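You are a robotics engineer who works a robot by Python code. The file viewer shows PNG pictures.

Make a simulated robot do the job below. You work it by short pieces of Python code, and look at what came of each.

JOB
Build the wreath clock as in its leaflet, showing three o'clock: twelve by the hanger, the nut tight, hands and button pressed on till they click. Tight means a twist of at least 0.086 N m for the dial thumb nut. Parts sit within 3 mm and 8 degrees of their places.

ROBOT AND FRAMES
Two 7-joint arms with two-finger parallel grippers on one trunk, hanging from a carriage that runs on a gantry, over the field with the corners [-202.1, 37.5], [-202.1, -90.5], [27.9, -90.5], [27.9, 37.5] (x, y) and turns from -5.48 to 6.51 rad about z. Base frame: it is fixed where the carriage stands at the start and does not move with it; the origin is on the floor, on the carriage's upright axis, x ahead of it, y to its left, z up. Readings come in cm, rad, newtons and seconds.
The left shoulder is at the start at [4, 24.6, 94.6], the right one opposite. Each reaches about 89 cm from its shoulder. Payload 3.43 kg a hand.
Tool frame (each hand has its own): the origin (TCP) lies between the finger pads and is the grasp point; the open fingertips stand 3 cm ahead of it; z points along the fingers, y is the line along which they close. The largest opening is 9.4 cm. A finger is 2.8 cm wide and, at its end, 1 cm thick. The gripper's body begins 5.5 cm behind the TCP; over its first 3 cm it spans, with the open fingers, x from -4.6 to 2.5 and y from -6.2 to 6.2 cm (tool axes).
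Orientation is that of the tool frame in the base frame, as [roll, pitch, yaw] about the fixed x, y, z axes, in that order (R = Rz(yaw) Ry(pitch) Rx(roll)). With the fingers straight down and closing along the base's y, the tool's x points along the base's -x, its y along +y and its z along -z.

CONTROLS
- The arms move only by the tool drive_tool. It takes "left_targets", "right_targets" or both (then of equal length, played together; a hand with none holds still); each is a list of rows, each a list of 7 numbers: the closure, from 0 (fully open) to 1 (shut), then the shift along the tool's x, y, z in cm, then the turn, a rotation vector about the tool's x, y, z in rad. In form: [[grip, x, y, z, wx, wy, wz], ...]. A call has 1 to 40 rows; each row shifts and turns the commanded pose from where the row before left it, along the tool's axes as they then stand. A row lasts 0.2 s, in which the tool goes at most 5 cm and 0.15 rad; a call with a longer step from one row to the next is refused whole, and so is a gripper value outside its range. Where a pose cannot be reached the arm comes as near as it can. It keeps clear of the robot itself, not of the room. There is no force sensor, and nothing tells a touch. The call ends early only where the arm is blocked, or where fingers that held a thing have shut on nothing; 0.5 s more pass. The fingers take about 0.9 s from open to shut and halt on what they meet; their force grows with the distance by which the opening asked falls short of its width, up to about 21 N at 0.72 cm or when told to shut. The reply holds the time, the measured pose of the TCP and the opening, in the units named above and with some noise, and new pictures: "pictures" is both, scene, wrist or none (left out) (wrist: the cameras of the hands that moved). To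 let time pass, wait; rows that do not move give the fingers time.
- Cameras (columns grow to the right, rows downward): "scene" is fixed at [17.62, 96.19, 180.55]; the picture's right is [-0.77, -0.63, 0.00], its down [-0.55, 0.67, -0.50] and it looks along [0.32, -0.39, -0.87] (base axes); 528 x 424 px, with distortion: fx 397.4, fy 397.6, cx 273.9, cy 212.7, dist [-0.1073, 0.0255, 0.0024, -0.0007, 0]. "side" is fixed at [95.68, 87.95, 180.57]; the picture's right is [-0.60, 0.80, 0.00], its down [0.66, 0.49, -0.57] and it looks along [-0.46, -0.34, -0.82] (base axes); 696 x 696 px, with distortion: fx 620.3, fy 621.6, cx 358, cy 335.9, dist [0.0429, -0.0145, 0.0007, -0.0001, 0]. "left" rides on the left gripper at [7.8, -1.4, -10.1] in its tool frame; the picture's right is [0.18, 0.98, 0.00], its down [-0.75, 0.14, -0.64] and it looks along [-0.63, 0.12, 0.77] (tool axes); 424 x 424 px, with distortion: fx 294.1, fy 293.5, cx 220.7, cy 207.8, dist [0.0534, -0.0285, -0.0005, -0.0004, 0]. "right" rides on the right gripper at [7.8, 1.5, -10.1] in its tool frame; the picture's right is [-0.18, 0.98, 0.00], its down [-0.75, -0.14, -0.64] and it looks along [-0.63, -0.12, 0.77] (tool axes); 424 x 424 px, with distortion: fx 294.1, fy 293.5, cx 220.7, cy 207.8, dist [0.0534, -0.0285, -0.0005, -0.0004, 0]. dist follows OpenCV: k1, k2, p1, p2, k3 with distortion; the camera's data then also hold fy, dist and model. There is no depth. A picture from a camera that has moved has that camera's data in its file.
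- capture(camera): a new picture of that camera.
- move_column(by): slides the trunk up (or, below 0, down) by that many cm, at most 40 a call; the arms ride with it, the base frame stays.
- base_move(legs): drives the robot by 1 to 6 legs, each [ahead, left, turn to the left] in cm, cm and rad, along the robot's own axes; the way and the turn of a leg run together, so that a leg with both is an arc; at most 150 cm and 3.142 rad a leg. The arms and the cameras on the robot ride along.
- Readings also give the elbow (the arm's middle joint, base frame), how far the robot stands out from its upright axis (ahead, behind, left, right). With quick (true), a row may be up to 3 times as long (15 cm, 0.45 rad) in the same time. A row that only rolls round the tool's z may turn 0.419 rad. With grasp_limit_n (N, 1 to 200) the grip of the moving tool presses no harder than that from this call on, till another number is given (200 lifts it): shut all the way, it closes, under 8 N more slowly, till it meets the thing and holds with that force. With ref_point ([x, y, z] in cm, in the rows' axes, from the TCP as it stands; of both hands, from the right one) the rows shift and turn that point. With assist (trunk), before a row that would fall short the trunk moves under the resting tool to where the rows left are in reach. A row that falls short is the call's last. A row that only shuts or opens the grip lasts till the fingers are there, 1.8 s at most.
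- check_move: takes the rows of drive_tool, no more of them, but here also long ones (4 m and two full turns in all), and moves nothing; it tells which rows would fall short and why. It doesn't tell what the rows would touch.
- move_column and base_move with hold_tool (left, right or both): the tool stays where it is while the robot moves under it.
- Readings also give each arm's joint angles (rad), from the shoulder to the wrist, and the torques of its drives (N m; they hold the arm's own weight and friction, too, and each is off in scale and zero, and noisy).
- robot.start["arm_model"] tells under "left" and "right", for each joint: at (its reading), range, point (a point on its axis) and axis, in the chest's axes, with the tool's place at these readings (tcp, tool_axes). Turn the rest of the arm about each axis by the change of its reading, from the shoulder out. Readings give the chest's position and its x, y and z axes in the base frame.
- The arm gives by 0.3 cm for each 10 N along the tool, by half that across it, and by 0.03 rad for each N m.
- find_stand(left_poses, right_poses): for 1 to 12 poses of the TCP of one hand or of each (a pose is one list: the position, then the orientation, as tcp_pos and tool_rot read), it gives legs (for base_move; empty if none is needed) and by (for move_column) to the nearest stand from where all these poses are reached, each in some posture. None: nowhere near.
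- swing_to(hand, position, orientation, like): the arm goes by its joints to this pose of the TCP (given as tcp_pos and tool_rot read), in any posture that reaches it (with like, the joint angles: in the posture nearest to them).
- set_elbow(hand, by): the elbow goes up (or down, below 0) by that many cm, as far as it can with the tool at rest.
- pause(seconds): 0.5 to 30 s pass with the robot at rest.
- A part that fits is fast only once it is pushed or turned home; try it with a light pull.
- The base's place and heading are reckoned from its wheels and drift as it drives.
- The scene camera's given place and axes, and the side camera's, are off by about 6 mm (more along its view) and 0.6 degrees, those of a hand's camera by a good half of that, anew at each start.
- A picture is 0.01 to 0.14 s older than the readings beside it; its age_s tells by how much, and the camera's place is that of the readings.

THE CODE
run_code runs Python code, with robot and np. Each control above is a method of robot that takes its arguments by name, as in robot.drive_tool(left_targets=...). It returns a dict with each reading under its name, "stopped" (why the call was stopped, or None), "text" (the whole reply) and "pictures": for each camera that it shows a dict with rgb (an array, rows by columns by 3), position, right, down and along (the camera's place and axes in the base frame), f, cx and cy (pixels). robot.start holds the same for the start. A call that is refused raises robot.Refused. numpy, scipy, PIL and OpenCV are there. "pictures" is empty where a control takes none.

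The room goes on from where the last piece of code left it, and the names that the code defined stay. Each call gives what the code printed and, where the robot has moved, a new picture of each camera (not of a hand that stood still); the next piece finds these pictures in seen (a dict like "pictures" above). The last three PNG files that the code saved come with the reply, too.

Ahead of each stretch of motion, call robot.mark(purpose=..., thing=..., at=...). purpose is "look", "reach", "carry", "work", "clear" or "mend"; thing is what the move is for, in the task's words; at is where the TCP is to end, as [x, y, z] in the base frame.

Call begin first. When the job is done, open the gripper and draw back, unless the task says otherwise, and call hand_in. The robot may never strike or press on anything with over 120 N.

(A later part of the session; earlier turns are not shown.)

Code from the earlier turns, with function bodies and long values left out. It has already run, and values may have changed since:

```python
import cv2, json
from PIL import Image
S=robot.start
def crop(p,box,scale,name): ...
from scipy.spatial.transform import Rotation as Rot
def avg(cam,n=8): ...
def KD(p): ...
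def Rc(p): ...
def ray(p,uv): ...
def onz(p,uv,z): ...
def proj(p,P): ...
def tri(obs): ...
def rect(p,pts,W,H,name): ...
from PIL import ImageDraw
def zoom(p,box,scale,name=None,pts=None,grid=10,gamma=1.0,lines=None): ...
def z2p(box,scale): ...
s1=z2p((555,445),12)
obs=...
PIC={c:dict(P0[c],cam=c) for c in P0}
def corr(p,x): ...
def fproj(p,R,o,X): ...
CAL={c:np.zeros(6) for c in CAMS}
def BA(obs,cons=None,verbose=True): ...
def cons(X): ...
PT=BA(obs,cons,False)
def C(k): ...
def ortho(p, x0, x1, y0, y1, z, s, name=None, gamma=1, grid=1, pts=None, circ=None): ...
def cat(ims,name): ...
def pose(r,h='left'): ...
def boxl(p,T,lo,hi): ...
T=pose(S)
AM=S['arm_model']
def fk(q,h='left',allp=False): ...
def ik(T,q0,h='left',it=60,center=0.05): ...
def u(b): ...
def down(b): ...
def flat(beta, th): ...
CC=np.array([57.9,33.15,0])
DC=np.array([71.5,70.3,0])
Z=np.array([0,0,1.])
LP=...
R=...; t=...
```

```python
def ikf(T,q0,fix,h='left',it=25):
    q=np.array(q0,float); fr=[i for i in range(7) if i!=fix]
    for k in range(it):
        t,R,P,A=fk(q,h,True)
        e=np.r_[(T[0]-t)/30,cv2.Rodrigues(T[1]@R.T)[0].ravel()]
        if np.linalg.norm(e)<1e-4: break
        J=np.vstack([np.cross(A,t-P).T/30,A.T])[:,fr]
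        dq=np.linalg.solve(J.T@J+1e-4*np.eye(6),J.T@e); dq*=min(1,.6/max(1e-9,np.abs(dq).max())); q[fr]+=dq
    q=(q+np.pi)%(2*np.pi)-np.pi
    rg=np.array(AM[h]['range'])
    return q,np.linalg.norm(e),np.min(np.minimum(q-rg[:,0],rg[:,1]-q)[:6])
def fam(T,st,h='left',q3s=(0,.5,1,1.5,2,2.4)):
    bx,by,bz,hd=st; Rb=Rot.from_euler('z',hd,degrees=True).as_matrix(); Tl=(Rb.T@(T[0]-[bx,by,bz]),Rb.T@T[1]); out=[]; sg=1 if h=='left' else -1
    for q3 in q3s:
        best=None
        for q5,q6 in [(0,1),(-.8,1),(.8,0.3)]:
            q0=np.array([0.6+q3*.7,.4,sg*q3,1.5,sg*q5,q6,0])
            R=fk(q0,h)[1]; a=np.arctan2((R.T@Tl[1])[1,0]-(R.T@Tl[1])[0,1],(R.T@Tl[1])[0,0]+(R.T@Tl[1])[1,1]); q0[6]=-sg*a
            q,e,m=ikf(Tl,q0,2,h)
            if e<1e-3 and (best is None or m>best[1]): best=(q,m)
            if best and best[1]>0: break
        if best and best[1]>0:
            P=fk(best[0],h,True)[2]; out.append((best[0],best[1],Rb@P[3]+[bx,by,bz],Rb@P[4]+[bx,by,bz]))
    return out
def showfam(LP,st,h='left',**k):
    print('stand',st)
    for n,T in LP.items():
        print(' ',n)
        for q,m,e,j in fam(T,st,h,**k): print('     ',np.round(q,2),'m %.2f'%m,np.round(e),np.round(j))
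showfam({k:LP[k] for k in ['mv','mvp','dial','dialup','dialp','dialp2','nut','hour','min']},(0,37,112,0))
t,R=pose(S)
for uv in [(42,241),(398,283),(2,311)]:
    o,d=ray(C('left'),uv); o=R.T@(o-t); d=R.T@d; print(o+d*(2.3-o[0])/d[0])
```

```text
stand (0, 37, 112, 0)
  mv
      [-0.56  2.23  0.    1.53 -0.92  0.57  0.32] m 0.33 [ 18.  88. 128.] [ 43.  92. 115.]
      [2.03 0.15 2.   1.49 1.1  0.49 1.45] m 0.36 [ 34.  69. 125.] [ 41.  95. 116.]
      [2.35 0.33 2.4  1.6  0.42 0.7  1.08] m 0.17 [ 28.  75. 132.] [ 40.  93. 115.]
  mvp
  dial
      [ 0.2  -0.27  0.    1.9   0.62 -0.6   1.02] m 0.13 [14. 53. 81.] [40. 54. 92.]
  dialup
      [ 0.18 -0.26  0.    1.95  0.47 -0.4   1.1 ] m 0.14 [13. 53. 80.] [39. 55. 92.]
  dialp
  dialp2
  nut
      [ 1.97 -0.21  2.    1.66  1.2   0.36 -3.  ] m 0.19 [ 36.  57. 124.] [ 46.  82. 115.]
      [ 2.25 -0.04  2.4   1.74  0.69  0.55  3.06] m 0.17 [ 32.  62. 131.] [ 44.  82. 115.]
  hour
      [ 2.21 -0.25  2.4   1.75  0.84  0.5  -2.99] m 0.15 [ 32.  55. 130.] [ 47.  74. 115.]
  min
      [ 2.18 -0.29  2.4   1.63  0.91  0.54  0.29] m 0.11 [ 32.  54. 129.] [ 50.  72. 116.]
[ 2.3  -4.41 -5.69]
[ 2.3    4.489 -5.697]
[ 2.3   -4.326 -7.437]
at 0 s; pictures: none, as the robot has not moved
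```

```python
ZP={h:fk(np.zeros(7),h,True) for h in ['left','right']}
for h in ZP: print(*[np.round(a,2) for a in ZP[h]],sep='\n')
def rv(a,th): return Rot.from_rotvec(np.asarray(th)[...,None]*np.asarray(a)).as_matrix()
TAB={}
for h in ZP:
    t0,R0,P,A=ZP[h]; q4=np.linspace(0.25,2.6,200); R4=rv(A[3],q4); W=R4@(P[4]-P[3])+P[3]-P[1]; a5=R4@A[4]
    Q7=np.linspace(-3.1,3.1,94); Q6=np.linspace(-2.05,2.05,83)
    Rm=rv(A[6],-Q7)[:,None]@rv(A[5],-Q6)[None]
    TAB[h]=(q4,np.linalg.norm(W,axis=1),(W*a5).sum(1),Q7,Q6,Rm@(P[4]-P[5]),Rm@A[4])
def aik(T,st,h='left'):
    bx,by,bz,hd=st; Rb=rv(Z,np.radians(hd)); B=np.array([bx,by,bz]); t=Rb.T@(T[0]-B); t0,R0,P,A=ZP[h]; D=Rb.T@T[1]@R0.T
    q4t,dt,ct,Q7,Q6,V,A5=TAB[h]
    p6=t+D@(P[5]-t0); W=p6+V@D.T-P[1]; a5=A5@D.T; d=np.linalg.norm(W,axis=-1)
    g=(W*a5).sum(-1)-np.interp(d,dt[::-1],ct[::-1],left=np.nan,right=np.nan)
    i,j=np.nonzero(g[:,:-1]*g[:,1:]<0)
    if len(i)==0: return np.zeros((0,7)),np.zeros(0),np.zeros((0,3)),np.zeros((0,3))
    q7=Q7[i]; q6=Q6[j]+(Q6[1]-Q6[0])*g[i,j]/(g[i,j]-g[i,j+1])
    R5=D@rv(A[6],-q7)@rv(A[5],-q6); W=p6+R5@(P[4]-P[5])-P[1]; a5=R5@A[4]
    q4=np.interp(np.linalg.norm(W,axis=1),dt[::-1],q4t[::-1]); R4=rv(A[3],q4); W0=R4@(P[4]-P[3])+P[3]-P[1]; a50=R4@A[4]
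    def fr(a,b):
        a=a/np.linalg.norm(a,axis=1)[:,None]; c=np.cross(a,b); c/=np.linalg.norm(c,axis=1)[:,None]; return np.stack([a,c,np.cross(a,c)],-1)
    R3=fr(W,a5)@fr(W0,a50).transpose(0,2,1)
    e=Rot.from_matrix(R3).as_euler('YXZ')*np.sign([A[0][1],A[1][0],A[2][2]])
    q5=Rot.from_matrix((R3@R4).transpose(0,2,1)@R5).as_rotvec()@A[4]
    q=np.c_[e,q4,q5,q6,q7]; rg=np.array(AM[h]['range']); m=np.minimum(q-rg[:,0],rg[:,1]-q).min(1)
    return q,m,(R3@(P[3]-P[1])+P[1])@Rb.T+B,(W+P[1])@Rb.T+B
def clr(P):  # distance to table box
    lo=np.array([38,13,0]);hi=np.array([109,101,85.6]); return np.linalg.norm(np.maximum(0,np.maximum(lo-P,P-hi)),axis=-1)
def best(T,st,h='left'):
    q,m,E,W=aik(T,st,h)
    if len(m)==0: return -1,None,None,None
    c=np.minimum(np.minimum(clr(E)-8,clr((E+W)/2)-7),clr(W)-6)
    m=np.where(c>0,m,np.minimum(m,-.01)); i=np.argmax(m); return m[i],q[i],E[i],W[i]
m,q,E,W=best(LP['mv'],(0,37,112,0)); print(m,q,fk(q)[0]+[0,37,112])
import time,itertools; t_=time.time(); res=[]
for st in itertools.product([-5,0,5,10,15,20],[5,10,15,20,25,30,37],[95,105,115,125],[-45,-30,-15,0]):
    ms=[]
    for k in ['mv','mvp','dialp2','dial','dialup','dialp','nut']:
        ms.append(best(LP[k],st)[0])
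        if ms[-1]<0: break
    res.append((min(ms)+0.0,len(ms),st,np.round(ms,2)))
res.sort(key=lambda r:-r[0]); print(time.time()-t_)
for r in res[:25]: print(r)
```

```text
[  4.    24.61 -89.  ]
[[-1. -0.  0.]
 [-0.  1.  0.]
 [-0.  0. -1.]]
[[  4.    17.32   0.  ]
 [  4.    24.62   0.  ]
 [  4.01  24.62 -10.16]
 [  7.14  24.62 -33.88]
 [  4.02  24.62 -62.18]
 [  4.01  24.62 -70.  ]
 [  4.01  24.62 -75.5 ]]
[[ 0. -1.  0.]
 [ 1.  0.  0.]
 [-0.  0.  1.]
 [ 0. -1.  0.]
 [ 1.  0.  0.]
 [ 0. -1.  0.]
 [-0. -0.  1.]]
[  4.   -24.63 -89.  ]
[[-1. -0.  0.]
 [-0.  1. -0.]
 [-0. -0. -1.]]
[[  4.   -17.32   0.  ]
 [  4.   -24.62   0.  ]
 [  4.   -24.62 -10.17]
 [  7.12 -24.62 -33.88]
 [  3.99 -24.63 -62.19]
 [  4.   -24.63 -70.  ]
 [  4.   -24.63 -75.5 ]]
[[ 0. -1.  0.]
 [-1.  0.  0.]
 [-0. -0. -1.]
 [ 0. -1.  0.]
 [-1.  0. -0.]
 [ 0. -1.  0.]
 [ 0. -0. -1.]]
0.4604084134621522 [2.117 0.181 2.105 1.526 0.949 0.562 1.367] [44.412 95.684 89.813]
1.3879528045654297
(np.float64(0.3059953582185537), 7, (-5, 25, 125, 0), array([0.43, 0.33, 0.54, 0.89, 0.84, 0.63, 0.31]))
(np.float64(0.3019700000000003), 7, (0, 20, 125, 0), array([0.42, 0.3 , 0.41, 0.9 , 0.91, 0.51, 0.31]))
(np.float64(0.2865194838642753), 7, (-5, 20, 125, -15), array([0.44, 0.3 , 0.38, 0.9 , 0.9 , 0.47, 0.29]))
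(np.float64(0.2798305924541991), 7, (20, 37, 125, 0), array([0.49, 0.28, 0.3 , 0.36, 0.33, 0.36, 0.3 ]))
(np.float64(0.2533735909707917), 7, (-5, 20, 125, -30), array([0.51, 0.25, 0.29, 0.75, 0.75, 0.36, 0.49]))
(np.float64(0.23962473012602503), 7, (15, 37, 125, -15), array([0.58, 0.24, 0.25, 0.33, 0.29, 0.32, 0.31]))
(np.float64(0.23751905829687603), 7, (0, 25, 125, 0), array([0.35, 0.24, 0.43, 0.9 , 0.83, 0.52, 0.28]))
(np.float64(0.23530333333333386), 7, (-5, 25, 125, -15), array([0.37, 0.24, 0.39, 0.88, 0.85, 0.48, 0.25]))
(np.float64(0.23530333333333386), 7, (0, 15, 125, -15), array([0.44, 0.24, 0.31, 0.84, 0.81, 0.38, 0.24]))
(np.float64(0.23530333333333386), 7, (0, 30, 125, 0), array([0.42, 0.24, 0.46, 0.81, 0.72, 0.56, 0.26]))
(np.float64(0.23530333333333386), 7, (5, 15, 125, 0), array([0.43, 0.24, 0.31, 0.84, 0.82, 0.4 , 0.29]))
(np.float64(0.23530333333333386), 7, (10, 10, 125, 0), array([0.28, 0.24, 0.26, 0.79, 0.77, 0.33, 0.3 ]))
(np.float64(0.2243247113510985), 7, (-5, 37, 125, -45), array([0.52, 0.22, 0.24, 0.57, 0.54, 0.32, 0.37]))
(np.float64(0.22060665217018638), 7, (0, 15, 125, -30), array([0.39, 0.26, 0.22, 0.66, 0.64, 0.28, 0.47]))
(np.float64(0.21879121913850752), 7, (-5, 30, 125, -15), array([0.44, 0.24, 0.42, 0.84, 0.78, 0.51, 0.22]))
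(np.float64(0.21542868359353223), 7, (-5, 30, 125, 0), array([0.36, 0.22, 0.58, 0.84, 0.75, 0.67, 0.35]))
(np.float64(0.20927532471918076), 7, (-5, 30, 115, 0), array([0.36, 0.25, 0.35, 0.44, 0.59, 0.45, 0.21]))
(np.float64(0.20684800763488026), 7, (-5, 20, 125, -45), array([0.31, 0.44, 0.21, 0.58, 0.56, 0.24, 0.24]))
(np.float64(0.20429896861407837), 7, (20, 37, 125, -15), array([0.51, 0.37, 0.24, 0.25, 0.2 , 0.3 , 0.21]))
(np.float64(0.20313114635676155), 7, (-5, 37, 125, -15), array([0.47, 0.21, 0.5 , 0.69, 0.64, 0.59, 0.2 ]))
(np.float64(0.2021908623908817), 7, (10, 37, 125, -30), array([0.66, 0.22, 0.2 , 0.33, 0.29, 0.27, 0.37]))
(np.float64(0.20165606717901507), 7, (-5, 30, 125, -45), array([0.34, 0.28, 0.2 , 0.57, 0.56, 0.29, 0.37]))
(np.float64(0.19528566243491818), 7, (15, 37, 125, -30), array([0.56, 0.27, 0.2 , 0.24, 0.21, 0.26, 0.28]))
(np.float64(0.18850702473809555), 7, (20, 30, 125, 0), array([0.53, 0.24, 0.19, 0.36, 0.33, 0.26, 0.37]))
(np.float64(0.18523752761773915), 7, (-5, 25, 125, -45), array([0.36, 0.37, 0.19, 0.56, 0.54, 0.26, 0.3 ]))
at 0 s; pictures: none, as the robot has not moved
```

```python
def showfam(LP,st,h='left',step=3):
    print('stand',st)
    for n,T in LP.items():
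        q,m,E,W=aik(T,st,h); ok=np.nonzero(m>0)[0]; ok=ok[np.argsort(q[ok,2])]; print(' ',n,len(ok))
        for i in (ok[np.unique(np.linspace(0,len(ok)-1,5).astype(int))] if len(ok) else []): print('     ',np.round(q[i],2),'m %.2f'%m[i],np.round(E[i]),np.round(W[i]))
for st in [(0,22,125,0),(5,20,135,0)]:
    showfam({k:LP[k] for k in ['mv','mvp','dial','dialp','dialp2','nut','hour','hourp','min']},st)
```

```text
0.57 -1.04 -1.63 -1.57] m 0.37 [ 21.  72. 111.] [ 37.  96. 108.]
      [ 0.67  0.66  0.79  0.81 -0.63 -1.75 -1.97] m 0.26 [ 21.  69. 107.] [ 37.  93. 107.]
      [1.76 0.77 2.55 0.79 0.69 0.81 1.23] m 0.02 [ 27.  71. 127.] [ 39.  94. 114.]
  mvp 20
      [ 1.86  0.1  -2.45  1.31 -0.8   0.48  2.97] m 0.04 [ 37.  48. 133.] [ 54.  32. 116.]
      [ 1.66  0.22 -2.03  1.2  -1.19  0.24  2.7 ] m 0.28 [ 38.  51. 127.] [ 56.  32. 117.]
      [ 0.6  -0.06 -0.37  1.38  0.4  -1.99  0.1 ] m 0.02 [25. 43. 99.] [ 51.  33. 106.]
      [ 0.56 -0.15 -0.17  1.39 -0.1  -1.97  0.43] m 0.03 [24. 41. 98.] [ 51.  35. 106.]
      [ 0.58 -0.25  0.05  1.35 -0.59 -2.    0.77] m 0.00 [25. 38. 99.] [ 52.  37. 106.]
  dial 37
      [ 1.52  0.9  -2.51  1.58  0.53 -1.04 -2.77] m 0.06 [ 26.  72. 121.] [40. 64. 98.]
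      [ 0.46  0.95 -1.03  1.57  0.63 -0.74  2.63] m 0.37 [ 15.  73. 106.] [38. 61. 93.]
      [ 0.09  0.49 -0.21  1.59  0.41 -0.51  2.03] m 0.89 [10. 62. 95.] [38. 58. 93.]
      [ 0.15 -0.07  0.38  1.61  0.07 -0.41  1.43] m 0.33 [12. 45. 92.] [38. 56. 93.]
      [ 1.52 -0.3   2.55  1.57 -0.65 -0.84 -0.23] m 0.01 [ 37.  38. 121.] [43. 52. 97.]
  dialp 15
      [ 1.11  0.72 -2.35  1.94  1.44 -0.5   2.37] m 0.03 [ 27.  67. 111.] [25. 48. 90.]
      [ 0.38  0.87 -1.37  2.01  0.9  -0.24  2.17] m 0.51 [ 14.  71. 103.] [24. 47. 91.]
      [-0.2   0.55 -0.54  2.04  0.32 -0.11  1.9 ] m 0.47 [ 1. 63. 95.] [23. 46. 92.]
      [-0.34  0.2  -0.19  2.05 -0.1  -0.09  1.7 ] m 0.47 [-4. 53. 93.] [23. 46. 92.]
      [-0.33 -0.32  0.23  2.02 -0.67 -0.17  1.43] m 0.08 [-4. 37. 93.] [23. 46. 92.]
  dialp2 16
      [ 1.13  0.84 -2.34  2.08  1.17 -0.65  2.43] m 0.23 [ 25.  70. 113.] [23. 50. 93.]
      [ 0.42  0.97 -1.44  2.11  0.77 -0.49  2.23] m 0.40 [ 13.  73. 105.] [22. 49. 94.]
      [-0.23  0.65 -0.56  2.14  0.27 -0.39  1.97] m 0.38 [ 0. 66. 97.] [22. 48. 94.]
      [-0.42  0.16 -0.11  2.14 -0.22 -0.39  1.7 ] m 0.38 [-7. 52. 93.] [21. 47. 94.]
      [-0.38 -0.38  0.28  2.12 -0.72 -0.48  1.43] m 0.02 [-5. 35. 94.] [21. 46. 93.]
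  nut 37
      [ 1.89  1.02 -2.53  1.17 -0.97  0.41  1.77] m 0.03 [ 23.  75. 129.] [ 48.  79. 115.]
      [ 0.5   0.48  0.27  1.22  0.78 -1.96 -1.23] m 0.05 [ 21.  63. 100.] [ 46.  75. 105.]
      [ 0.5   0.35  0.6   1.31 -0.05 -1.91 -0.63] m 0.09 [21. 60. 99.] [ 43.  78. 105.]
      [ 0.64  0.31  0.88  1.19 -0.89 -1.97 -0.03] m 0.04 [ 24.  59. 101.] [ 41.  82. 105.]
      [1.93 0.43 2.54 1.27 0.51 0.59 2.83] m 0.03 [ 33.  62. 133.] [ 44.  81. 114.]
  hour 24
      [ 1.89  0.95 -2.48  1.33 -0.98  0.32  1.97] m 0.09 [ 25.  73. 129.] [ 50.  71. 115.]
      [ 0.44  0.39  0.18  1.39  0.67 -2.   -0.97] m 0.00 [20. 60. 98.] [ 47.  68. 105.]
      [ 0.45  0.26  0.44  1.45  0.07 -1.96 -0.57] m 0.04 [21. 57. 97.] [ 45.  70. 105.]
      [ 0.54  0.17  0.68  1.41 -0.54 -1.99 -0.17] m 0.02 [23. 54. 98.] [ 44.  72. 105.]
      [1.95 0.24 2.56 1.41 0.53 0.51 2.97] m 0.01 [ 35.  56. 135.] [ 47.  73. 115.]
  hourp 7
      [ 1.94  0.09 -2.49  1.36 -0.75  0.53 -1.7 ] m 0.08 [ 37.  48. 135.] [ 54.  32. 119.]
      [ 1.9   0.12 -2.4   1.33 -0.86  0.49 -1.77] m 0.16 [ 37.  49. 134.] [ 54.  32. 119.]
      [ 1.8   0.19 -2.21  1.28 -1.06  0.38 -1.9 ] m 0.36 [ 37.  51. 131.] [ 55.  32. 119.]
      [ 1.74  0.22 -2.09  1.25 -1.16  0.31 -1.97] m 0.31 [ 37.  51. 129.] [ 56.  32. 119.]
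      [ 1.59  0.26 -1.8   1.18 -1.37  0.1  -2.1 ] m 0.09 [ 38.  53. 125.] [ 57.  33. 120.]
  min 27
      [ 1.89  0.83 -2.5   1.27 -0.95  0.4  -1.1 ] m 0.06 [ 28.  70. 130.] [ 53.  68. 116.]
      [ 0.53  0.37  0.1   1.33  0.67 -2.    2.23] m 0.01 [23. 59. 99.] [ 50.  65. 106.]
      [ 0.52  0.23  0.39  1.39 -0.01 -1.96  2.7 ] m 0.05 [23. 56. 98.] [ 47.  68. 106.]
      [ 1.57 -0.04  1.88  1.16  1.29  0.12  0.43] m 0.18 [ 38.  48. 124.] [ 53.  71. 117.]
      [ 1.92  0.16  2.53  1.34  0.61  0.54 -0.03] m 0.04 [ 36.  54. 134.] [ 50.  71. 116.]
stand (5, 20, 135, 0)
  mv 28
      [ 1.37  1.03 -2.51  0.59 -0.65  0.75 -0.03] m 0.06 [ 27.  73. 129.] [ 44.  90. 114.]
      [ 0.58  0.83  0.62  0.44 -0.84 -1.32 -1.77] m 0.40 [ 23.  71. 119.] [ 37.  94. 111.]
      [ 0.52  0.74  0.76  0.59 -0.65 -1.44 -1.97] m 0.55 [ 23.  69. 116.] [ 37.  93. 110.]
      [ 0.51  0.7   0.8   0.66 -0.52 -1.48 -2.1 ] m 0.52 [ 23.  68. 115.] [ 38.  92. 109.]
      [ 0.5   0.65  0.82  0.72 -0.3  -1.52 -2.3 ] m 0.49 [ 23.  67. 114.] [ 38.  91. 109.]
  mvp 40
      [ 1.69  0.18 -2.44  1.4  -0.74  0.24  2.97] m 0.04 [ 43.  49. 137.] [ 56.  33. 117.]
      [ 0.55  0.04 -0.69  1.22  1.37 -1.95 -0.63] m 0.06 [ 29.  44. 107.] [ 53.  28. 107.]
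      [ 0.37 -0.03 -0.37  1.44  0.45 -1.82  0.03] m 0.19 [ 24.  43. 104.] [ 50.  32. 108.]
      [ 0.35 -0.14 -0.05  1.43 -0.49 -1.82  0.7 ] m 0.19 [ 23.  40. 105.] [ 52.  37. 108.]
      [ 0.5  -0.28  0.31  1.21 -1.41 -1.96  1.37] m 0.04 [ 27.  36. 108.] [ 56.  40. 107.]
  dial 41
      [ 1.24  0.81 -2.56  1.37  0.79 -1.03 -2.77] m 0.01 [ 32.  68. 124.] [40. 64. 98.]
      [ 0.21  0.81 -0.88  1.39  0.73 -0.48  2.57] m 0.44 [ 16.  68. 111.] [38. 59. 94.]
      [-0.04  0.28  0.03  1.44  0.29 -0.2   1.9 ] m 0.68 [ 11.  54. 102.] [38. 57. 95.]
      [ 0.17 -0.24  0.77  1.44 -0.25 -0.19  1.23] m 0.16 [ 17.  39. 102.] [38. 56. 95.]
      [ 1.21 -0.23  2.52  1.36 -0.86 -0.83 -0.03] m 0.04 [ 39.  39. 121.] [43. 52. 96.]
  dialp 17
      [ 0.63  0.76 -2.01  1.72  1.34 -0.2   2.37] m 0.12 [ 24.  66. 113.] [24. 47. 92.]
      [-0.06  0.74 -1.01  1.81  0.75  0.11  2.1 ] m 0.71 [  9.  65. 108.] [23. 45. 94.]
      [-0.38  0.44 -0.44  1.84  0.23  0.22  1.83] m 0.67 [  0.  58. 105.] [23. 45. 95.]
      [-0.47  0.08 -0.04  1.84 -0.28  0.21  1.57] m 0.48 [ -4.  47. 103.] [23. 46. 95.]
      [-0.4  -0.31  0.36  1.8  -0.8   0.09  1.3 ] m 0.09 [ -1.  35. 104.] [23. 46. 94.]
  dialp2 19
      [ 0.98  0.66 -2.56  1.8   1.46 -0.58  2.5 ] m 0.01 [ 31.  64. 117.] [23. 49. 94.]
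      [ 0.23  0.9  -1.46  1.89  0.88 -0.24  2.23] m 0.58 [ 15.  69. 112.] [22. 48. 95.]
      [-0.41  0.58 -0.52  1.93  0.28 -0.08  1.9 ] m 0.58 [ -0.  62. 107.] [21. 47. 96.]
      [-0.54  0.17 -0.09  1.93 -0.2  -0.07  1.63] m 0.58 [ -6.  50. 105.] [21. 46. 96.]
      [-0.46 -0.37  0.41  1.89 -0.8  -0.21  1.3 ] m 0.03 [ -3.  34. 105.] [21. 46. 95.]
  nut 62
      [ 1.62  1.08 -2.47  1.14 -0.77  0.35  1.77] m 0.09 [ 27.  74. 133.] [ 48.  79. 115.]
      [ 0.55  0.39  0.46  0.93  1.31 -1.63 -1.9 ] m 0.15 [ 28.  59. 110.] [ 51.  75. 108.]
      [ 0.35  0.32  0.66  1.23  0.18 -1.71 -0.9 ] m 0.30 [ 22.  57. 106.] [ 44.  76. 107.]
      [ 0.41  0.35  0.85  1.15 -0.74 -1.7  -0.17] m 0.30 [ 23.  58. 107.] [ 41.  81. 107.]
      [1.65 0.48 2.51 1.17 0.65 0.4  2.9 ] m 0.05 [ 38.  62. 135.] [ 46.  81. 115.]
  hour 50
      [ 1.68  1.   -2.5   1.32 -0.76  0.24  1.97] m 0.07 [ 29.  72. 135.] [ 50.  72. 116.]
      [ 0.37  0.34  0.22  1.22  1.17 -1.81 -1.5 ] m 0.20 [ 23.  56. 107.] [ 50.  66. 106.]
      [ 0.29  0.21  0.54  1.4   0.13 -1.76 -0.7 ] m 0.25 [ 21.  53. 104.] [ 45.  69. 107.]
      [ 0.41  0.19  0.83  1.28 -0.94 -1.79  0.1 ] m 0.22 [ 24.  53. 106.] [ 43.  74. 106.]
      [1.71 0.29 2.54 1.36 0.58 0.31 2.97] m 0.02 [ 41.  56. 137.] [ 48.  73. 115.]
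  hourp 32
      [ 1.77  0.17 -2.47  1.46 -0.72  0.28 -1.7 ] m 0.09 [ 43.  48. 139.] [ 56.  33. 120.]
      [ 1.23  0.39 -1.49  1.27 -1.43 -0.29 -2.17] m 0.04 [ 40.  54. 124.] [ 60.  35. 119.]
      [ 0.38 -0.01 -0.38  1.49  0.43 -1.88  1.63] m 0.12 [ 24.  43. 105.] [ 50.  33. 110.]
      [ 0.35 -0.14 -0.08  1.5  -0.37 -1.88  2.17] m 0.13 [ 23.  39. 105.] [ 51.  37. 110.]
      [ 0.45 -0.3   0.26  1.36 -1.16 -1.99  2.7 ] m 0.02 [ 26.  35. 107.] [ 54.  39. 109.]
  min 50
      [ 1.69  0.9  -2.5   1.29 -0.77  0.28 -1.1 ] m 0.06 [ 32.  70. 135.] [ 53.  69. 117.]
      [ 0.44  0.33  0.13  1.17  1.19 -1.82  1.7 ] m 0.18 [ 26.  56. 107.] [ 53.  63. 107.]
      [ 0.34  0.21  0.45  1.37  0.16 -1.77  2.5 ] m 0.24 [ 23.  53. 105.] [ 48.  66. 107.]
      [ 0.52  0.2   0.81  1.15 -1.26 -1.83 -2.7 ] m 0.18 [ 27.  54. 108.] [ 47.  74. 107.]
      [ 1.73  0.23  2.56  1.33  0.58  0.36 -0.1 ] m 0.00 [ 42.  54. 137.] [ 51.  71. 116.]
at 0 s; pictures: none, as the robot has not moved
```

```python
def bestn(T,st,h='left'):
    q,m,E,W=aik(T,st,h)
    if len(m)==0: return -1,None,None,None
    c=np.minimum(np.minimum(clr(E)-8,clr((E+W)/2)-7),clr(W)-6)
    m=np.where((c>0)&(np.abs(q[:,2])<1.2),m,np.minimum(m,-.01)); i=np.argmax(m); return m[i],q[i],E[i],W[i]
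def tilt(beta,th,flip=1): # hand comes from bearing beta, pitched down th, closing horizontally, camera on top
    th=np.radians(th); z=-u(beta)*np.cos(th)-Z*np.sin(th); x=flip*(Z*np.cos(th)-u(beta)*np.sin(th)); return np.array([x,np.cross(z,x),z]).T
LP['hover']=(CC+Z*98,down(187)); LP['button']=(np.array([44.7,65.2,89]),down(180))
RH=(CC+u(187)*12.5+Z*89.5,tilt(187,30))
res=[]
for st in itertools.product([-5,0,4,8,12],[16,20,24,28,32],[134.6,138],[-20,-10,0]):
    b=[bestn(LP[k],st) for k in ['mv','mvp','hover','dialp2','dial','dialp','nut','button']]
    ms=[x[0] for x in b]
    res.append((round(min(ms),2),st,np.round(ms,2),None if b[0][1] is None else round(b[0][1][3],2),round(bestn(RH,st,'right')[0],2)))
res.sort(key=lambda r:-r[0])
for r in res[:25]: print(*r)
print([r for r in res if r[1][2]<135][:3])
```

```text
0.26 (-5, 32, 138, -10) [0.53 0.4  0.27 0.85 0.78 0.78 0.4  0.26] 0.81 0.24
0.24 (-5, 28, 138, 0) [0.52 0.24 0.27 0.9  0.73 0.82 0.58 0.29] 0.55 0.24
0.21 (-5, 28, 138, -10) [0.59 0.42 0.21 0.84 0.81 0.84 0.47 0.26] 0.65 0.17
0.2 (-5, 28, 134.6, 0) [0.55 0.26 0.22 0.83 0.77 0.85 0.44 0.2 ] 0.59 0.13
0.2 (0, 28, 138, 0) [0.6  0.31 0.2  0.83 0.78 0.82 0.42 0.26] 0.68 0.14
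0.19 (-5, 24, 138, -10) [0.39 0.44 0.19 0.82 0.83 0.89 0.55 0.27] 0.42 0.1
0.18 (-5, 32, 134.6, 0) [0.51 0.18 0.19 0.86 0.77 0.79 0.36 0.19] 0.69 0.17
0.18 (0, 24, 138, 0) [0.58 0.33 0.18 0.82 0.8  0.89 0.5  0.26] 0.62 0.1
0.17 (0, 32, 138, 0) [0.49 0.26 0.17 0.85 0.74 0.77 0.36 0.25] 0.88 0.17
0.16 (-5, 32, 134.6, -10) [0.4  0.35 0.16 0.76 0.78 0.79 0.26 0.16] 0.88 0.17
0.16 (4, 32, 138, 0) [0.39 0.23 0.16 0.8  0.72 0.78 0.29 0.24] 1.03 0.17
0.15 (-5, 32, 138, -20) [0.51 0.41 0.15 0.78 0.78 0.77 0.42 0.39] 0.89 0.17
0.15 (-5, 32, 138, 0) [0.6  0.15 0.19 0.84 0.7  0.75 0.49 0.28] 0.66 0.24
0.15 (0, 32, 134.6, 0) [0.35 0.23 0.15 0.75 0.74 0.79 0.24 0.16] 0.94 0.17
0.15 (0, 32, 138, -10) [0.41 0.32 0.15 0.78 0.73 0.79 0.36 0.24] 1.01 0.17
0.13 (-5, 28, 134.6, -10) [0.54 0.36 0.13 0.73 0.84 0.82 0.32 0.18] 0.65 0.1
0.13 (-5, 28, 138, -20) [0.6  0.36 0.13 0.76 0.84 0.83 0.47 0.36] 0.67 0.1
0.13 (4, 28, 138, 0) [0.49 0.25 0.13 0.76 0.79 0.84 0.32 0.24] 0.88 0.17
0.12 (0, 28, 134.6, 0) [0.47 0.24 0.12 0.72 0.81 0.82 0.27 0.16] 0.78 0.17
0.12 (0, 28, 138, -10) [0.53 0.33 0.12 0.76 0.8  0.82 0.34 0.27] 0.82 0.12
0.11 (-5, 24, 138, -20) [0.55 0.32 0.11 0.75 0.84 0.82 0.48 0.44] 0.59 0.1
0.11 (0, 24, 138, -10) [0.6  0.3  0.11 0.73 0.84 0.82 0.41 0.35] 0.65 0.09
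0.11 (4, 24, 138, 0) [0.61 0.29 0.11 0.74 0.84 0.83 0.39 0.25] 0.66 0.12
0.1 (-5, 24, 134.6, -10) [0.54 0.33 0.1  0.71 0.84 0.81 0.42 0.18] 0.59 0.05
0.1 (4, 20, 138, 0) [0.5  0.29 0.1  0.73 0.84 0.82 0.48 0.28] 0.53 0.08
[(np.float64(0.2), (-5, 28, 134.6, 0), array([0.55, 0.26, 0.22, 0.83, 0.77, 0.85, 0.44, 0.2 ]), np.float64(0.59), np.float64(0.13)), (np.float64(0.18), (-5, 32, 134.6, 0), array([0.51, 0.18, 0.19, 0.86, 0.77, 0.79, 0.36, 0.19]), np.float64(0.69), np.float64(0.17)), (np.float64(0.16), (-5, 32, 134.6, -10), array([0.4 , 0.35, 0.16, 0.76, 0.78, 0.79, 0.26, 0.16]), np.float64(0.88), np.float64(0.17))]
at 0 s; pictures: none, as the robot has not moved
```

```python
TR=pose(S,'right'); TL=pose(S,'left'); TL2=(TL[0]+[-3,28,0],TL[1])
def rng(T,st,h):
    q,m,E,W=aik(T,st,h); ok=m>0
    o=''
    for sel in [ok&(q[:,2]<-1.2),ok&(np.abs(q[:,2])<=1.2),ok&(q[:,2]>1.2)]:
        if sel.any(): i=np.nonzero(sel)[0][np.argmax(m[sel])]; o+='\n     %s m %.2f E %s'%(np.round(q[i],2),m[i],np.round(E[i]))
    print(h,st,o)
for st in [(0,0,94.6,0),(-1.5,14,94.6,0),(-3,28,94.6,0),(-3,28,115,0),(-3,28,134.6,0),(0,0,115,0),(0,0,134.6,0)]: rng(TR,st,'right')
for st in [(-3,28,94.6,0),(-3,28,105,0),(-3,28,115,0),(-3,28,125,0),(-3,28,134.6,0)]: rng(TL2,st,'left')
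for z in [100,97,90]: rng((np.array([44.4,95.7,z]),down(88)),(-3,28,134.6,0),'left')
print(onz(C('side'),(560,228),0),onz(C('side'),(160,192),0),onz(C('side'),(5,305),0),onz(C('side'),(385,25),0))
```

```text
right (0, 0, 94.6, 0) 
     [ 2.78 -0.1  -2.37  1.07  0.83  1.81 -1.57] m 0.19 E [ 18. -19. 125.]
right (-1.5, 14, 94.6, 0) 
     [ 2.81  0.16 -2.5   1.26  1.21  1.91 -1.37] m 0.06 E [ 16. -14. 126.]
right (-3, 28, 94.6, 0) 
right (-3, 28, 115, 0) 
     [ 2.84  0.48 -2.43  1.95 -1.13  0.94  2.77] m 0.13 E [ 13. -11. 144.]
right (-3, 28, 134.6, 0) 
     [ 2.25  0.71 -2.17  2.13 -1.2   0.36  2.9 ] m 0.10 E [ 23. -17. 150.]
right (0, 0, 115, 0) 
     [ 2.76 -0.07 -2.16  1.68 -0.63  1.1  -2.77] m 0.20 E [ 18. -20. 146.]
right (0, 0, 134.6, 0) 
     [ 2.39 -0.14 -2.19  1.84 -0.65  0.61 -2.7 ] m 0.26 E [ 28. -17. 158.]
left (-3, 28, 94.6, 0) 
     [ 2.93  0.26  2.52  1.22  1.24  1.65 -2.57] m 0.04 E [ 10.  63. 126.]
left (-3, 28, 105, 0) 
     [ 2.64 -0.07  2.03  1.52  1.33  1.08 -2.9 ] m 0.10 E [ 18.  53. 134.]
left (-3, 28, 115, 0) 
     [ 2.76 -0.01  2.36  1.83  0.51  0.98  2.83] m 0.17 E [ 16.  55. 146.]
left (-3, 28, 125, 0) 
     [ 2.54 -0.01  2.33  1.91  0.58  0.71  2.83] m 0.17 E [ 22.  55. 152.]
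left (-3, 28, 134.6, 0) 
     [ 2.3   1.27 -2.37  1.8  -1.43  0.17  2.03] m 0.03 E [ 12.  84. 141.]
     [2.33 0.04 2.37 1.91 0.59 0.49 2.83] m 0.17 E [ 27.  56. 156.]
left (-3, 28, 134.6, 0) 
     [ 1.65  1.03 -2.2   0.77 -1.19  0.42 -0.23] m 0.27 E [ 21.  80. 134.]
     [ 0.8   0.63  0.83  0.69 -1.29 -1.83 -1.3 ] m 0.18 E [ 21.  75. 118.]
     [1.68 0.54 2.21 0.84 1.08 0.52 1.63] m 0.36 E [ 29.  72. 136.]
left (-3, 28, 134.6, 0) 
     [ 1.55  1.01 -2.15  0.71 -1.15  0.43 -0.23] m 0.32 E [ 21.  80. 132.]
     [ 0.71  0.62  0.76  0.73 -1.11 -1.71 -1.43] m 0.29 E [ 20.  74. 116.]
     [1.58 0.56 2.21 0.74 1.11 0.47 1.7 ] m 0.35 E [ 28.  73. 133.]
left (-3, 28, 134.6, 0) 
     [ 1.31  0.87 -2.11  0.46 -1.02  0.55 -0.23] m 0.43 E [ 24.  77. 127.]
     [ 0.64  0.67  0.56  0.6  -0.88 -1.43 -1.57] m 0.57 E [ 18.  75. 116.]
     [1.3  0.69 2.42 0.36 1.08 0.53 1.83] m 0.14 E [ 24.  76. 126.]
[-92.915  47.46    0.   ] [-11.144 -94.496   0.   ] [ 62.75  -94.908   0.   ] [-170.162  -93.384    0.   ]
at 0 s; pictures: none, as the robot has not moved
```

```python
st=(-3,28,134.6,0); B=np.array(st[:3])
q,m,E,W=aik((np.array([44.4,95.7,100]),down(88)),st)
for i in np.nonzero((m>0)&(np.abs(q[:,2])<1.3))[0]: print(np.round(q[i],2),round(m[i],2))
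qe=np.array([0.72,0.5,0.85,0.95,-0.6,-1.8,-1.9])
for qs in [np.array(AM['left']['at']),np.array([2.33,0.04,2.37,1.91,0.59,0.49,2.83])]:
    print()
    for s in np.linspace(0,1,9):
        t,R,P,A=fk(qs+(qe-qs)*s,'left',True); print(np.round(t+B),np.round(R[:,2],1),np.round(P[3]+B),np.round(P[4]+B))
```

```text
[ 0.63  0.57  0.37  0.98  0.74 -1.86 -2.97] 0.04
[ 0.62  0.56  0.4   1.01  0.66 -1.86 -2.9 ] 0.1
[ 0.61  0.55  0.43  1.03  0.57 -1.86 -2.83] 0.15
[ 0.6   0.54  0.46  1.04  0.49 -1.85 -2.77] 0.15
[ 0.59  0.54  0.49  1.06  0.41 -1.85 -2.7 ] 0.15
[ 0.59  0.53  0.52  1.07  0.32 -1.85 -2.63] 0.16
[ 0.59  0.52  0.55  1.08  0.23 -1.85 -2.57] 0.16
[ 0.59  0.51  0.58  1.09  0.15 -1.85 -2.5 ] 0.16
[ 0.59  0.51  0.61  1.09  0.06 -1.85 -2.43] 0.16
[ 0.59  0.5   0.63  1.09 -0.03 -1.85 -2.37] 0.16
[ 0.6   0.5   0.66  1.09 -0.11 -1.85 -2.3 ] 0.16
[ 0.6   0.5   0.69  1.08 -0.2  -1.85 -2.23] 0.16
[ 0.61  0.5   0.71  1.08 -0.29 -1.85 -2.17] 0.16
[ 0.62  0.5   0.73  1.06 -0.37 -1.85 -2.1 ] 0.16
[ 0.63  0.5   0.76  1.05 -0.46 -1.85 -2.03] 0.15
[ 0.64  0.5   0.78  1.03 -0.54 -1.86 -1.97] 0.15
[ 0.66  0.51  0.79  1.01 -0.63 -1.86 -1.9 ] 0.15
[ 0.67  0.51  0.81  0.99 -0.71 -1.86 -1.83] 0.15
[ 0.68  0.52  0.83  0.97 -0.79 -1.86 -1.77] 0.15
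[ 0.7   0.53  0.84  0.94 -0.87 -1.86 -1.7 ] 0.14
[ 0.71  0.54  0.85  0.91 -0.94 -1.86 -1.63] 0.14
[ 0.73  0.56  0.86  0.87 -1.02 -1.86 -1.57] 0.14
[ 0.75  0.57  0.86  0.83 -1.09 -1.86 -1.5 ] 0.14
[ 0.76  0.59  0.86  0.79 -1.16 -1.86 -1.43] 0.15
[ 0.78  0.61  0.85  0.74 -1.23 -1.85 -1.37] 0.16
[ 0.8   0.63  0.83  0.69 -1.29 -1.83 -1.3 ] 0.18
[ 0.81  0.66  0.8   0.64 -1.35 -1.8  -1.23] 0.12
[ 0.83  0.7   0.74  0.59 -1.4  -1.76 -1.17] 0.07
[ 0.85  0.73  0.66  0.53 -1.45 -1.69 -1.1 ] 0.02
[ 0.93  0.59  0.23  0.55  1.43 -1.72  2.63] 0.04
[ 0.88  0.6   0.2   0.61  1.38 -1.78  2.7 ] 0.08
[ 0.84  0.61  0.19  0.66  1.33 -1.82  2.77] 0.14
[ 0.8   0.61  0.19  0.71  1.27 -1.84  2.83] 0.17
[ 0.77  0.61  0.21  0.76  1.2  -1.85  2.9 ] 0.1
[ 0.74  0.61  0.23  0.81  1.14 -1.86  2.97] 0.04

[ 39.  76. 151.] [ 0.  0. -1.] [ 18.  55. 164.] [ 42.  69. 168.]
[ 34.  91. 147.] [-0.4  0.4 -0.8] [ 24.  58. 159.] [ 45.  76. 159.]
[ 30. 102. 150.] [-0.7  0.7 -0.3] [ 29.  60. 153.] [ 46.  82. 151.]
[ 33. 107. 156.] [-0.5  0.7  0.4] [ 32.  62. 146.] [ 45.  87. 143.]
[ 43. 108. 158.] [0.  0.6 0.8] [ 33.  64. 139.] [ 43.  91. 137.]
[ 56. 105. 151.] [0.6 0.4 0.7] [ 32.  66. 132.] [ 41.  93. 133.]
[ 63. 101. 135.] [1.  0.2 0.1] [ 30.  68. 125.] [ 40.  94. 128.]
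[ 60.  98. 115.] [ 0.8 -0.  -0.6] [ 26.  70. 119.] [ 39.  95. 123.]
[ 47.  95. 100.] [ 0.1 -0.1 -1. ] [ 21.  71. 114.] [ 38.  94. 117.]

[ 39.  76. 111.] [ 0. -0. -1.] [ 27.  56. 156.] [ 35.  75. 137.]
[ 38.  92. 110.] [ 0.1  0.4 -0.9] [ 30.  58. 151.] [ 34.  81. 134.]
[ 35. 106. 115.] [ 0.1  0.7 -0.7] [ 32.  61. 145.] [ 33.  86. 133.]
[ 36. 115. 123.] [ 0.2  0.9 -0.3] [ 33.  63. 139.] [ 32.  90. 132.]
[ 41. 117. 131.] [ 0.5  0.9 -0. ] [ 33.  65. 133.] [ 32.  93. 132.]
[ 49. 114. 132.] [ 0.8  0.6 -0.1] [ 31.  66. 127.] [ 34.  95. 131.]
[ 55. 107. 126.] [ 0.9  0.3 -0.3] [ 29.  68. 122.] [ 36.  95. 128.]
[ 55. 100. 113.] [ 0.7  0.  -0.8] [ 25.  70. 118.] [ 37.  95. 124.]
[ 47.  95. 100.] [ 0.1 -0.1 -1. ] [ 21.  71. 114.] [ 38.  94. 117.]
at 0 s; pictures: none, as the robot has not moved
```

```python
robot.mark(purpose='reach',thing='clock movement',at=[44.4,95.7,99])
r=robot.base_move(legs=[[-3,28,0]]); print(r['text']); LAST=r
def snap(tag,cams=('left','side','scene'),n=6):
    for c in cams:
        PIC[c+tag]=dict(avg(c,n),cam=c,rd={k:v for k,v in LAST.items() if k!='pictures'})
snap('1')
zoom(PIC['left1'],(60,40,424,290),3.5,'a.png',grid=20)
```

```text
t: 2.3
left_tcp_pos: [39.11, 76.53, 111.02]
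left_tool_rot: [-3.14, 0.0, -3.14]
left_width: 9.43
left_joint angles: [2.709, 0.026, 2.548, 1.155, -1.401, 1.791, 1.187]
left_joint torques: [16.18, -5.25, -2.4, -7.57, 0.03, 0.0, -0.05]
left_elbow: [17.36, 55.39, 124.29]
right_tcp_pos: [35.76, 34.58, 115.64]
right_tool_rot: [3.141, 0.0, -3.14]
right_width: 9.39
right_joint angles: [2.635, -0.082, -2.196, 0.988, 1.063, 1.984, -1.216]
right_joint torques: [10.71, 5.44, 4.34, -4.94, -0.18, -0.15, -0.01]
right_elbow: [18.81, 8.87, 123.56]
trunk travel left (down, up): [-33.9, 44.2]
robot x, y, heading: [-2.73, 28.03, 0.003]
stands out: [50.1, 9.4, 54.7, 31.1]
chest position: [-2.97, 27.89, 94.66]
chest axes: [[1.0, 0.0016, 0.0], [-0.0016, 1.0, 0.0003], [0.0, -0.0003, 1.0]]
at 2 s; pictures: scene, right, left, side, a.png
```

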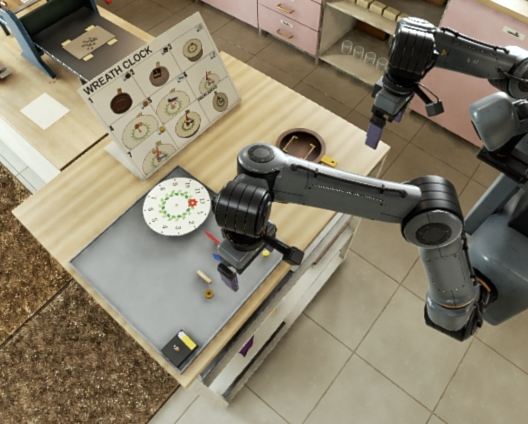

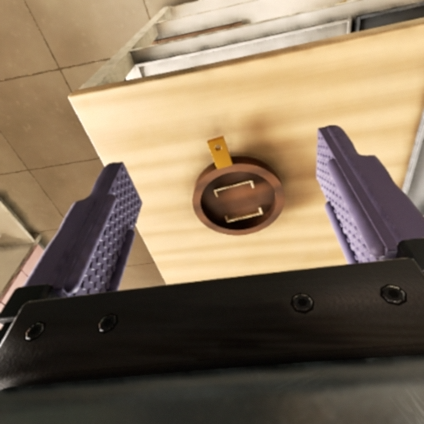

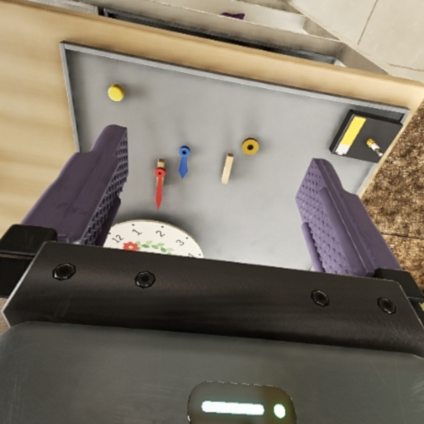

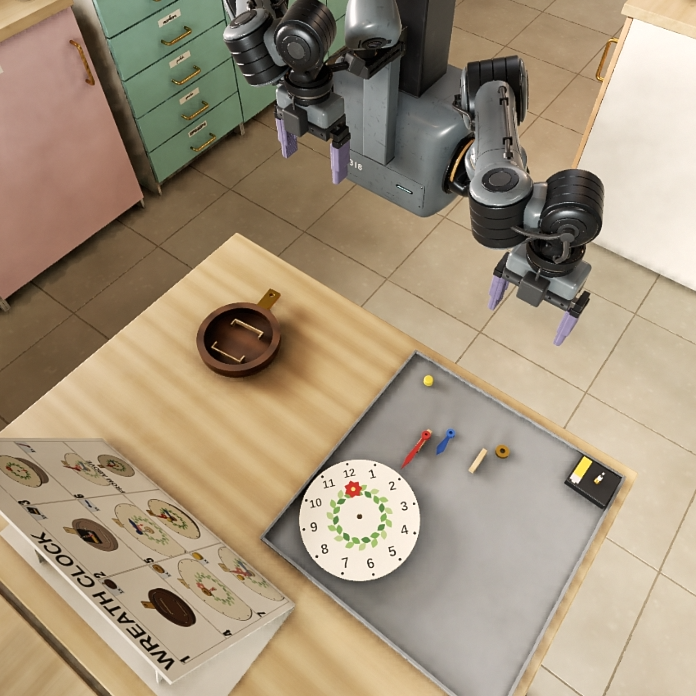

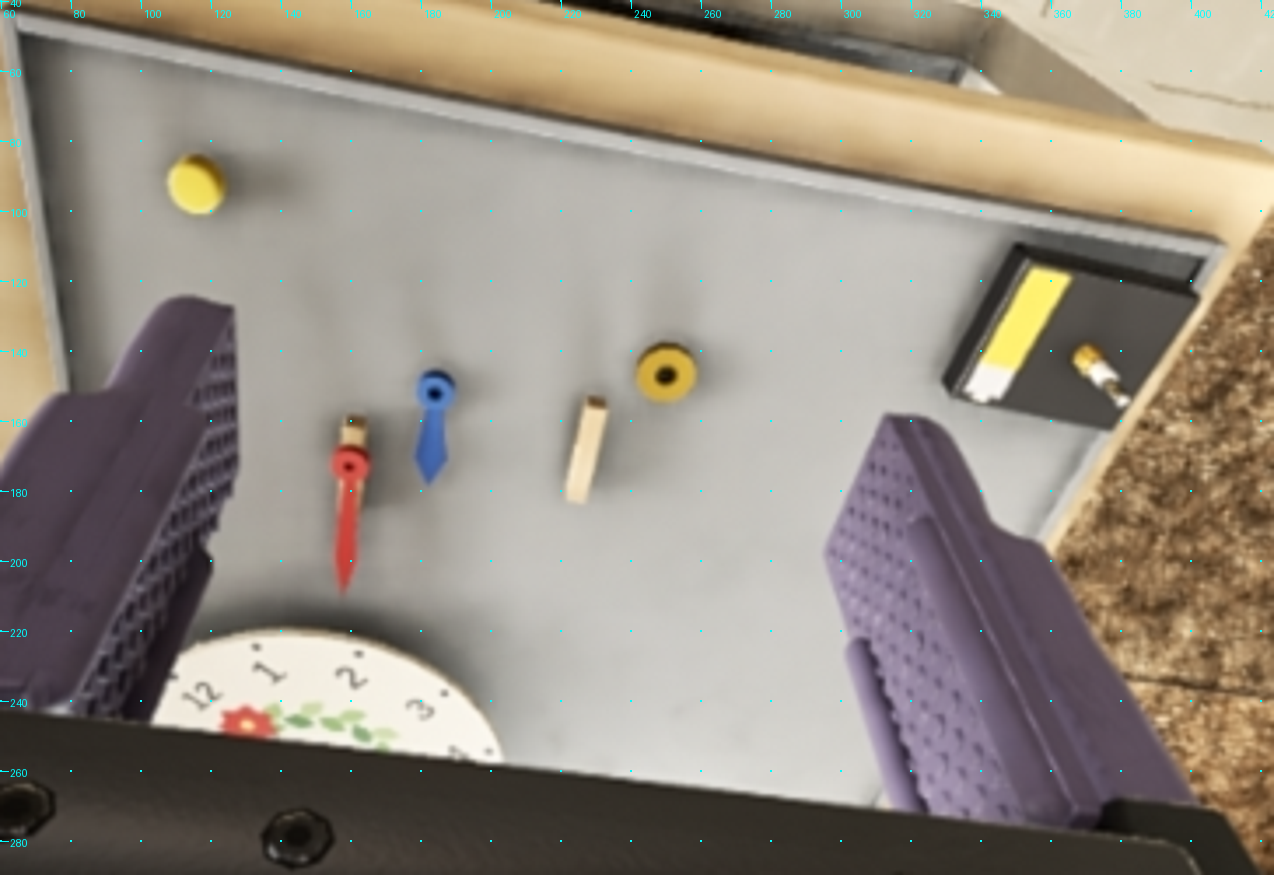

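```python
snap('1',('right',))
zoom(PIC['left1'],(320,95,420,175),11,'a.png',gamma=.7)
zoom(PIC['right1'],(185,130,295,245),9,'b.png',gamma=.8)
zoom(PIC['left1'],(100,75,270,265),6,'c.png')
r=robot.move_column(by=40,hold_tool='left'); print(r['text']); LAST=r
```

```text
t: 3.1
left_tcp_pos: [39.11, 76.55, 110.98]
left_tool_rot: [-3.14, 0.0, -3.14]
left_width: 9.43
left_joint angles: [2.709, 0.035, 2.566, 1.157, -1.436, 1.775, 1.164]
left_joint torques: [16.37, -6.29, -2.75, -7.48, -0.03, 0.11, -0.02]
left_elbow: [17.35, 55.48, 124.63]
left hand out of reach, approached as far as the arm can: row 1
right_tcp_pos: [35.7, 34.58, 116.09]
right_tool_rot: [3.141, 0.0, -3.14]
right_width: 9.39
right_joint angles: [2.635, -0.082, -2.194, 0.988, 1.065, 1.984, -1.215]
right_joint torques: [10.19, 5.31, 4.6, -5.14, -0.27, -0.08, -0.03]
right_elbow: [19.06, 8.69, 123.53]
trunk travel left (down, up): [-34.3, 43.8]
robot x, y, heading: [-2.73, 28.07, 0.003]
stands out: [50.3, 9.4, 54.7, 31.1]
chest position: [-2.97, 28.01, 95.0]
chest axes: [[1.0, 0.0015, -0.0001], [-0.0015, 1.0, 0.0], [0.0001, 0.0, 1.0]]
at 3 s; pictures: scene, right, side, a.png, b.png, c.png
```

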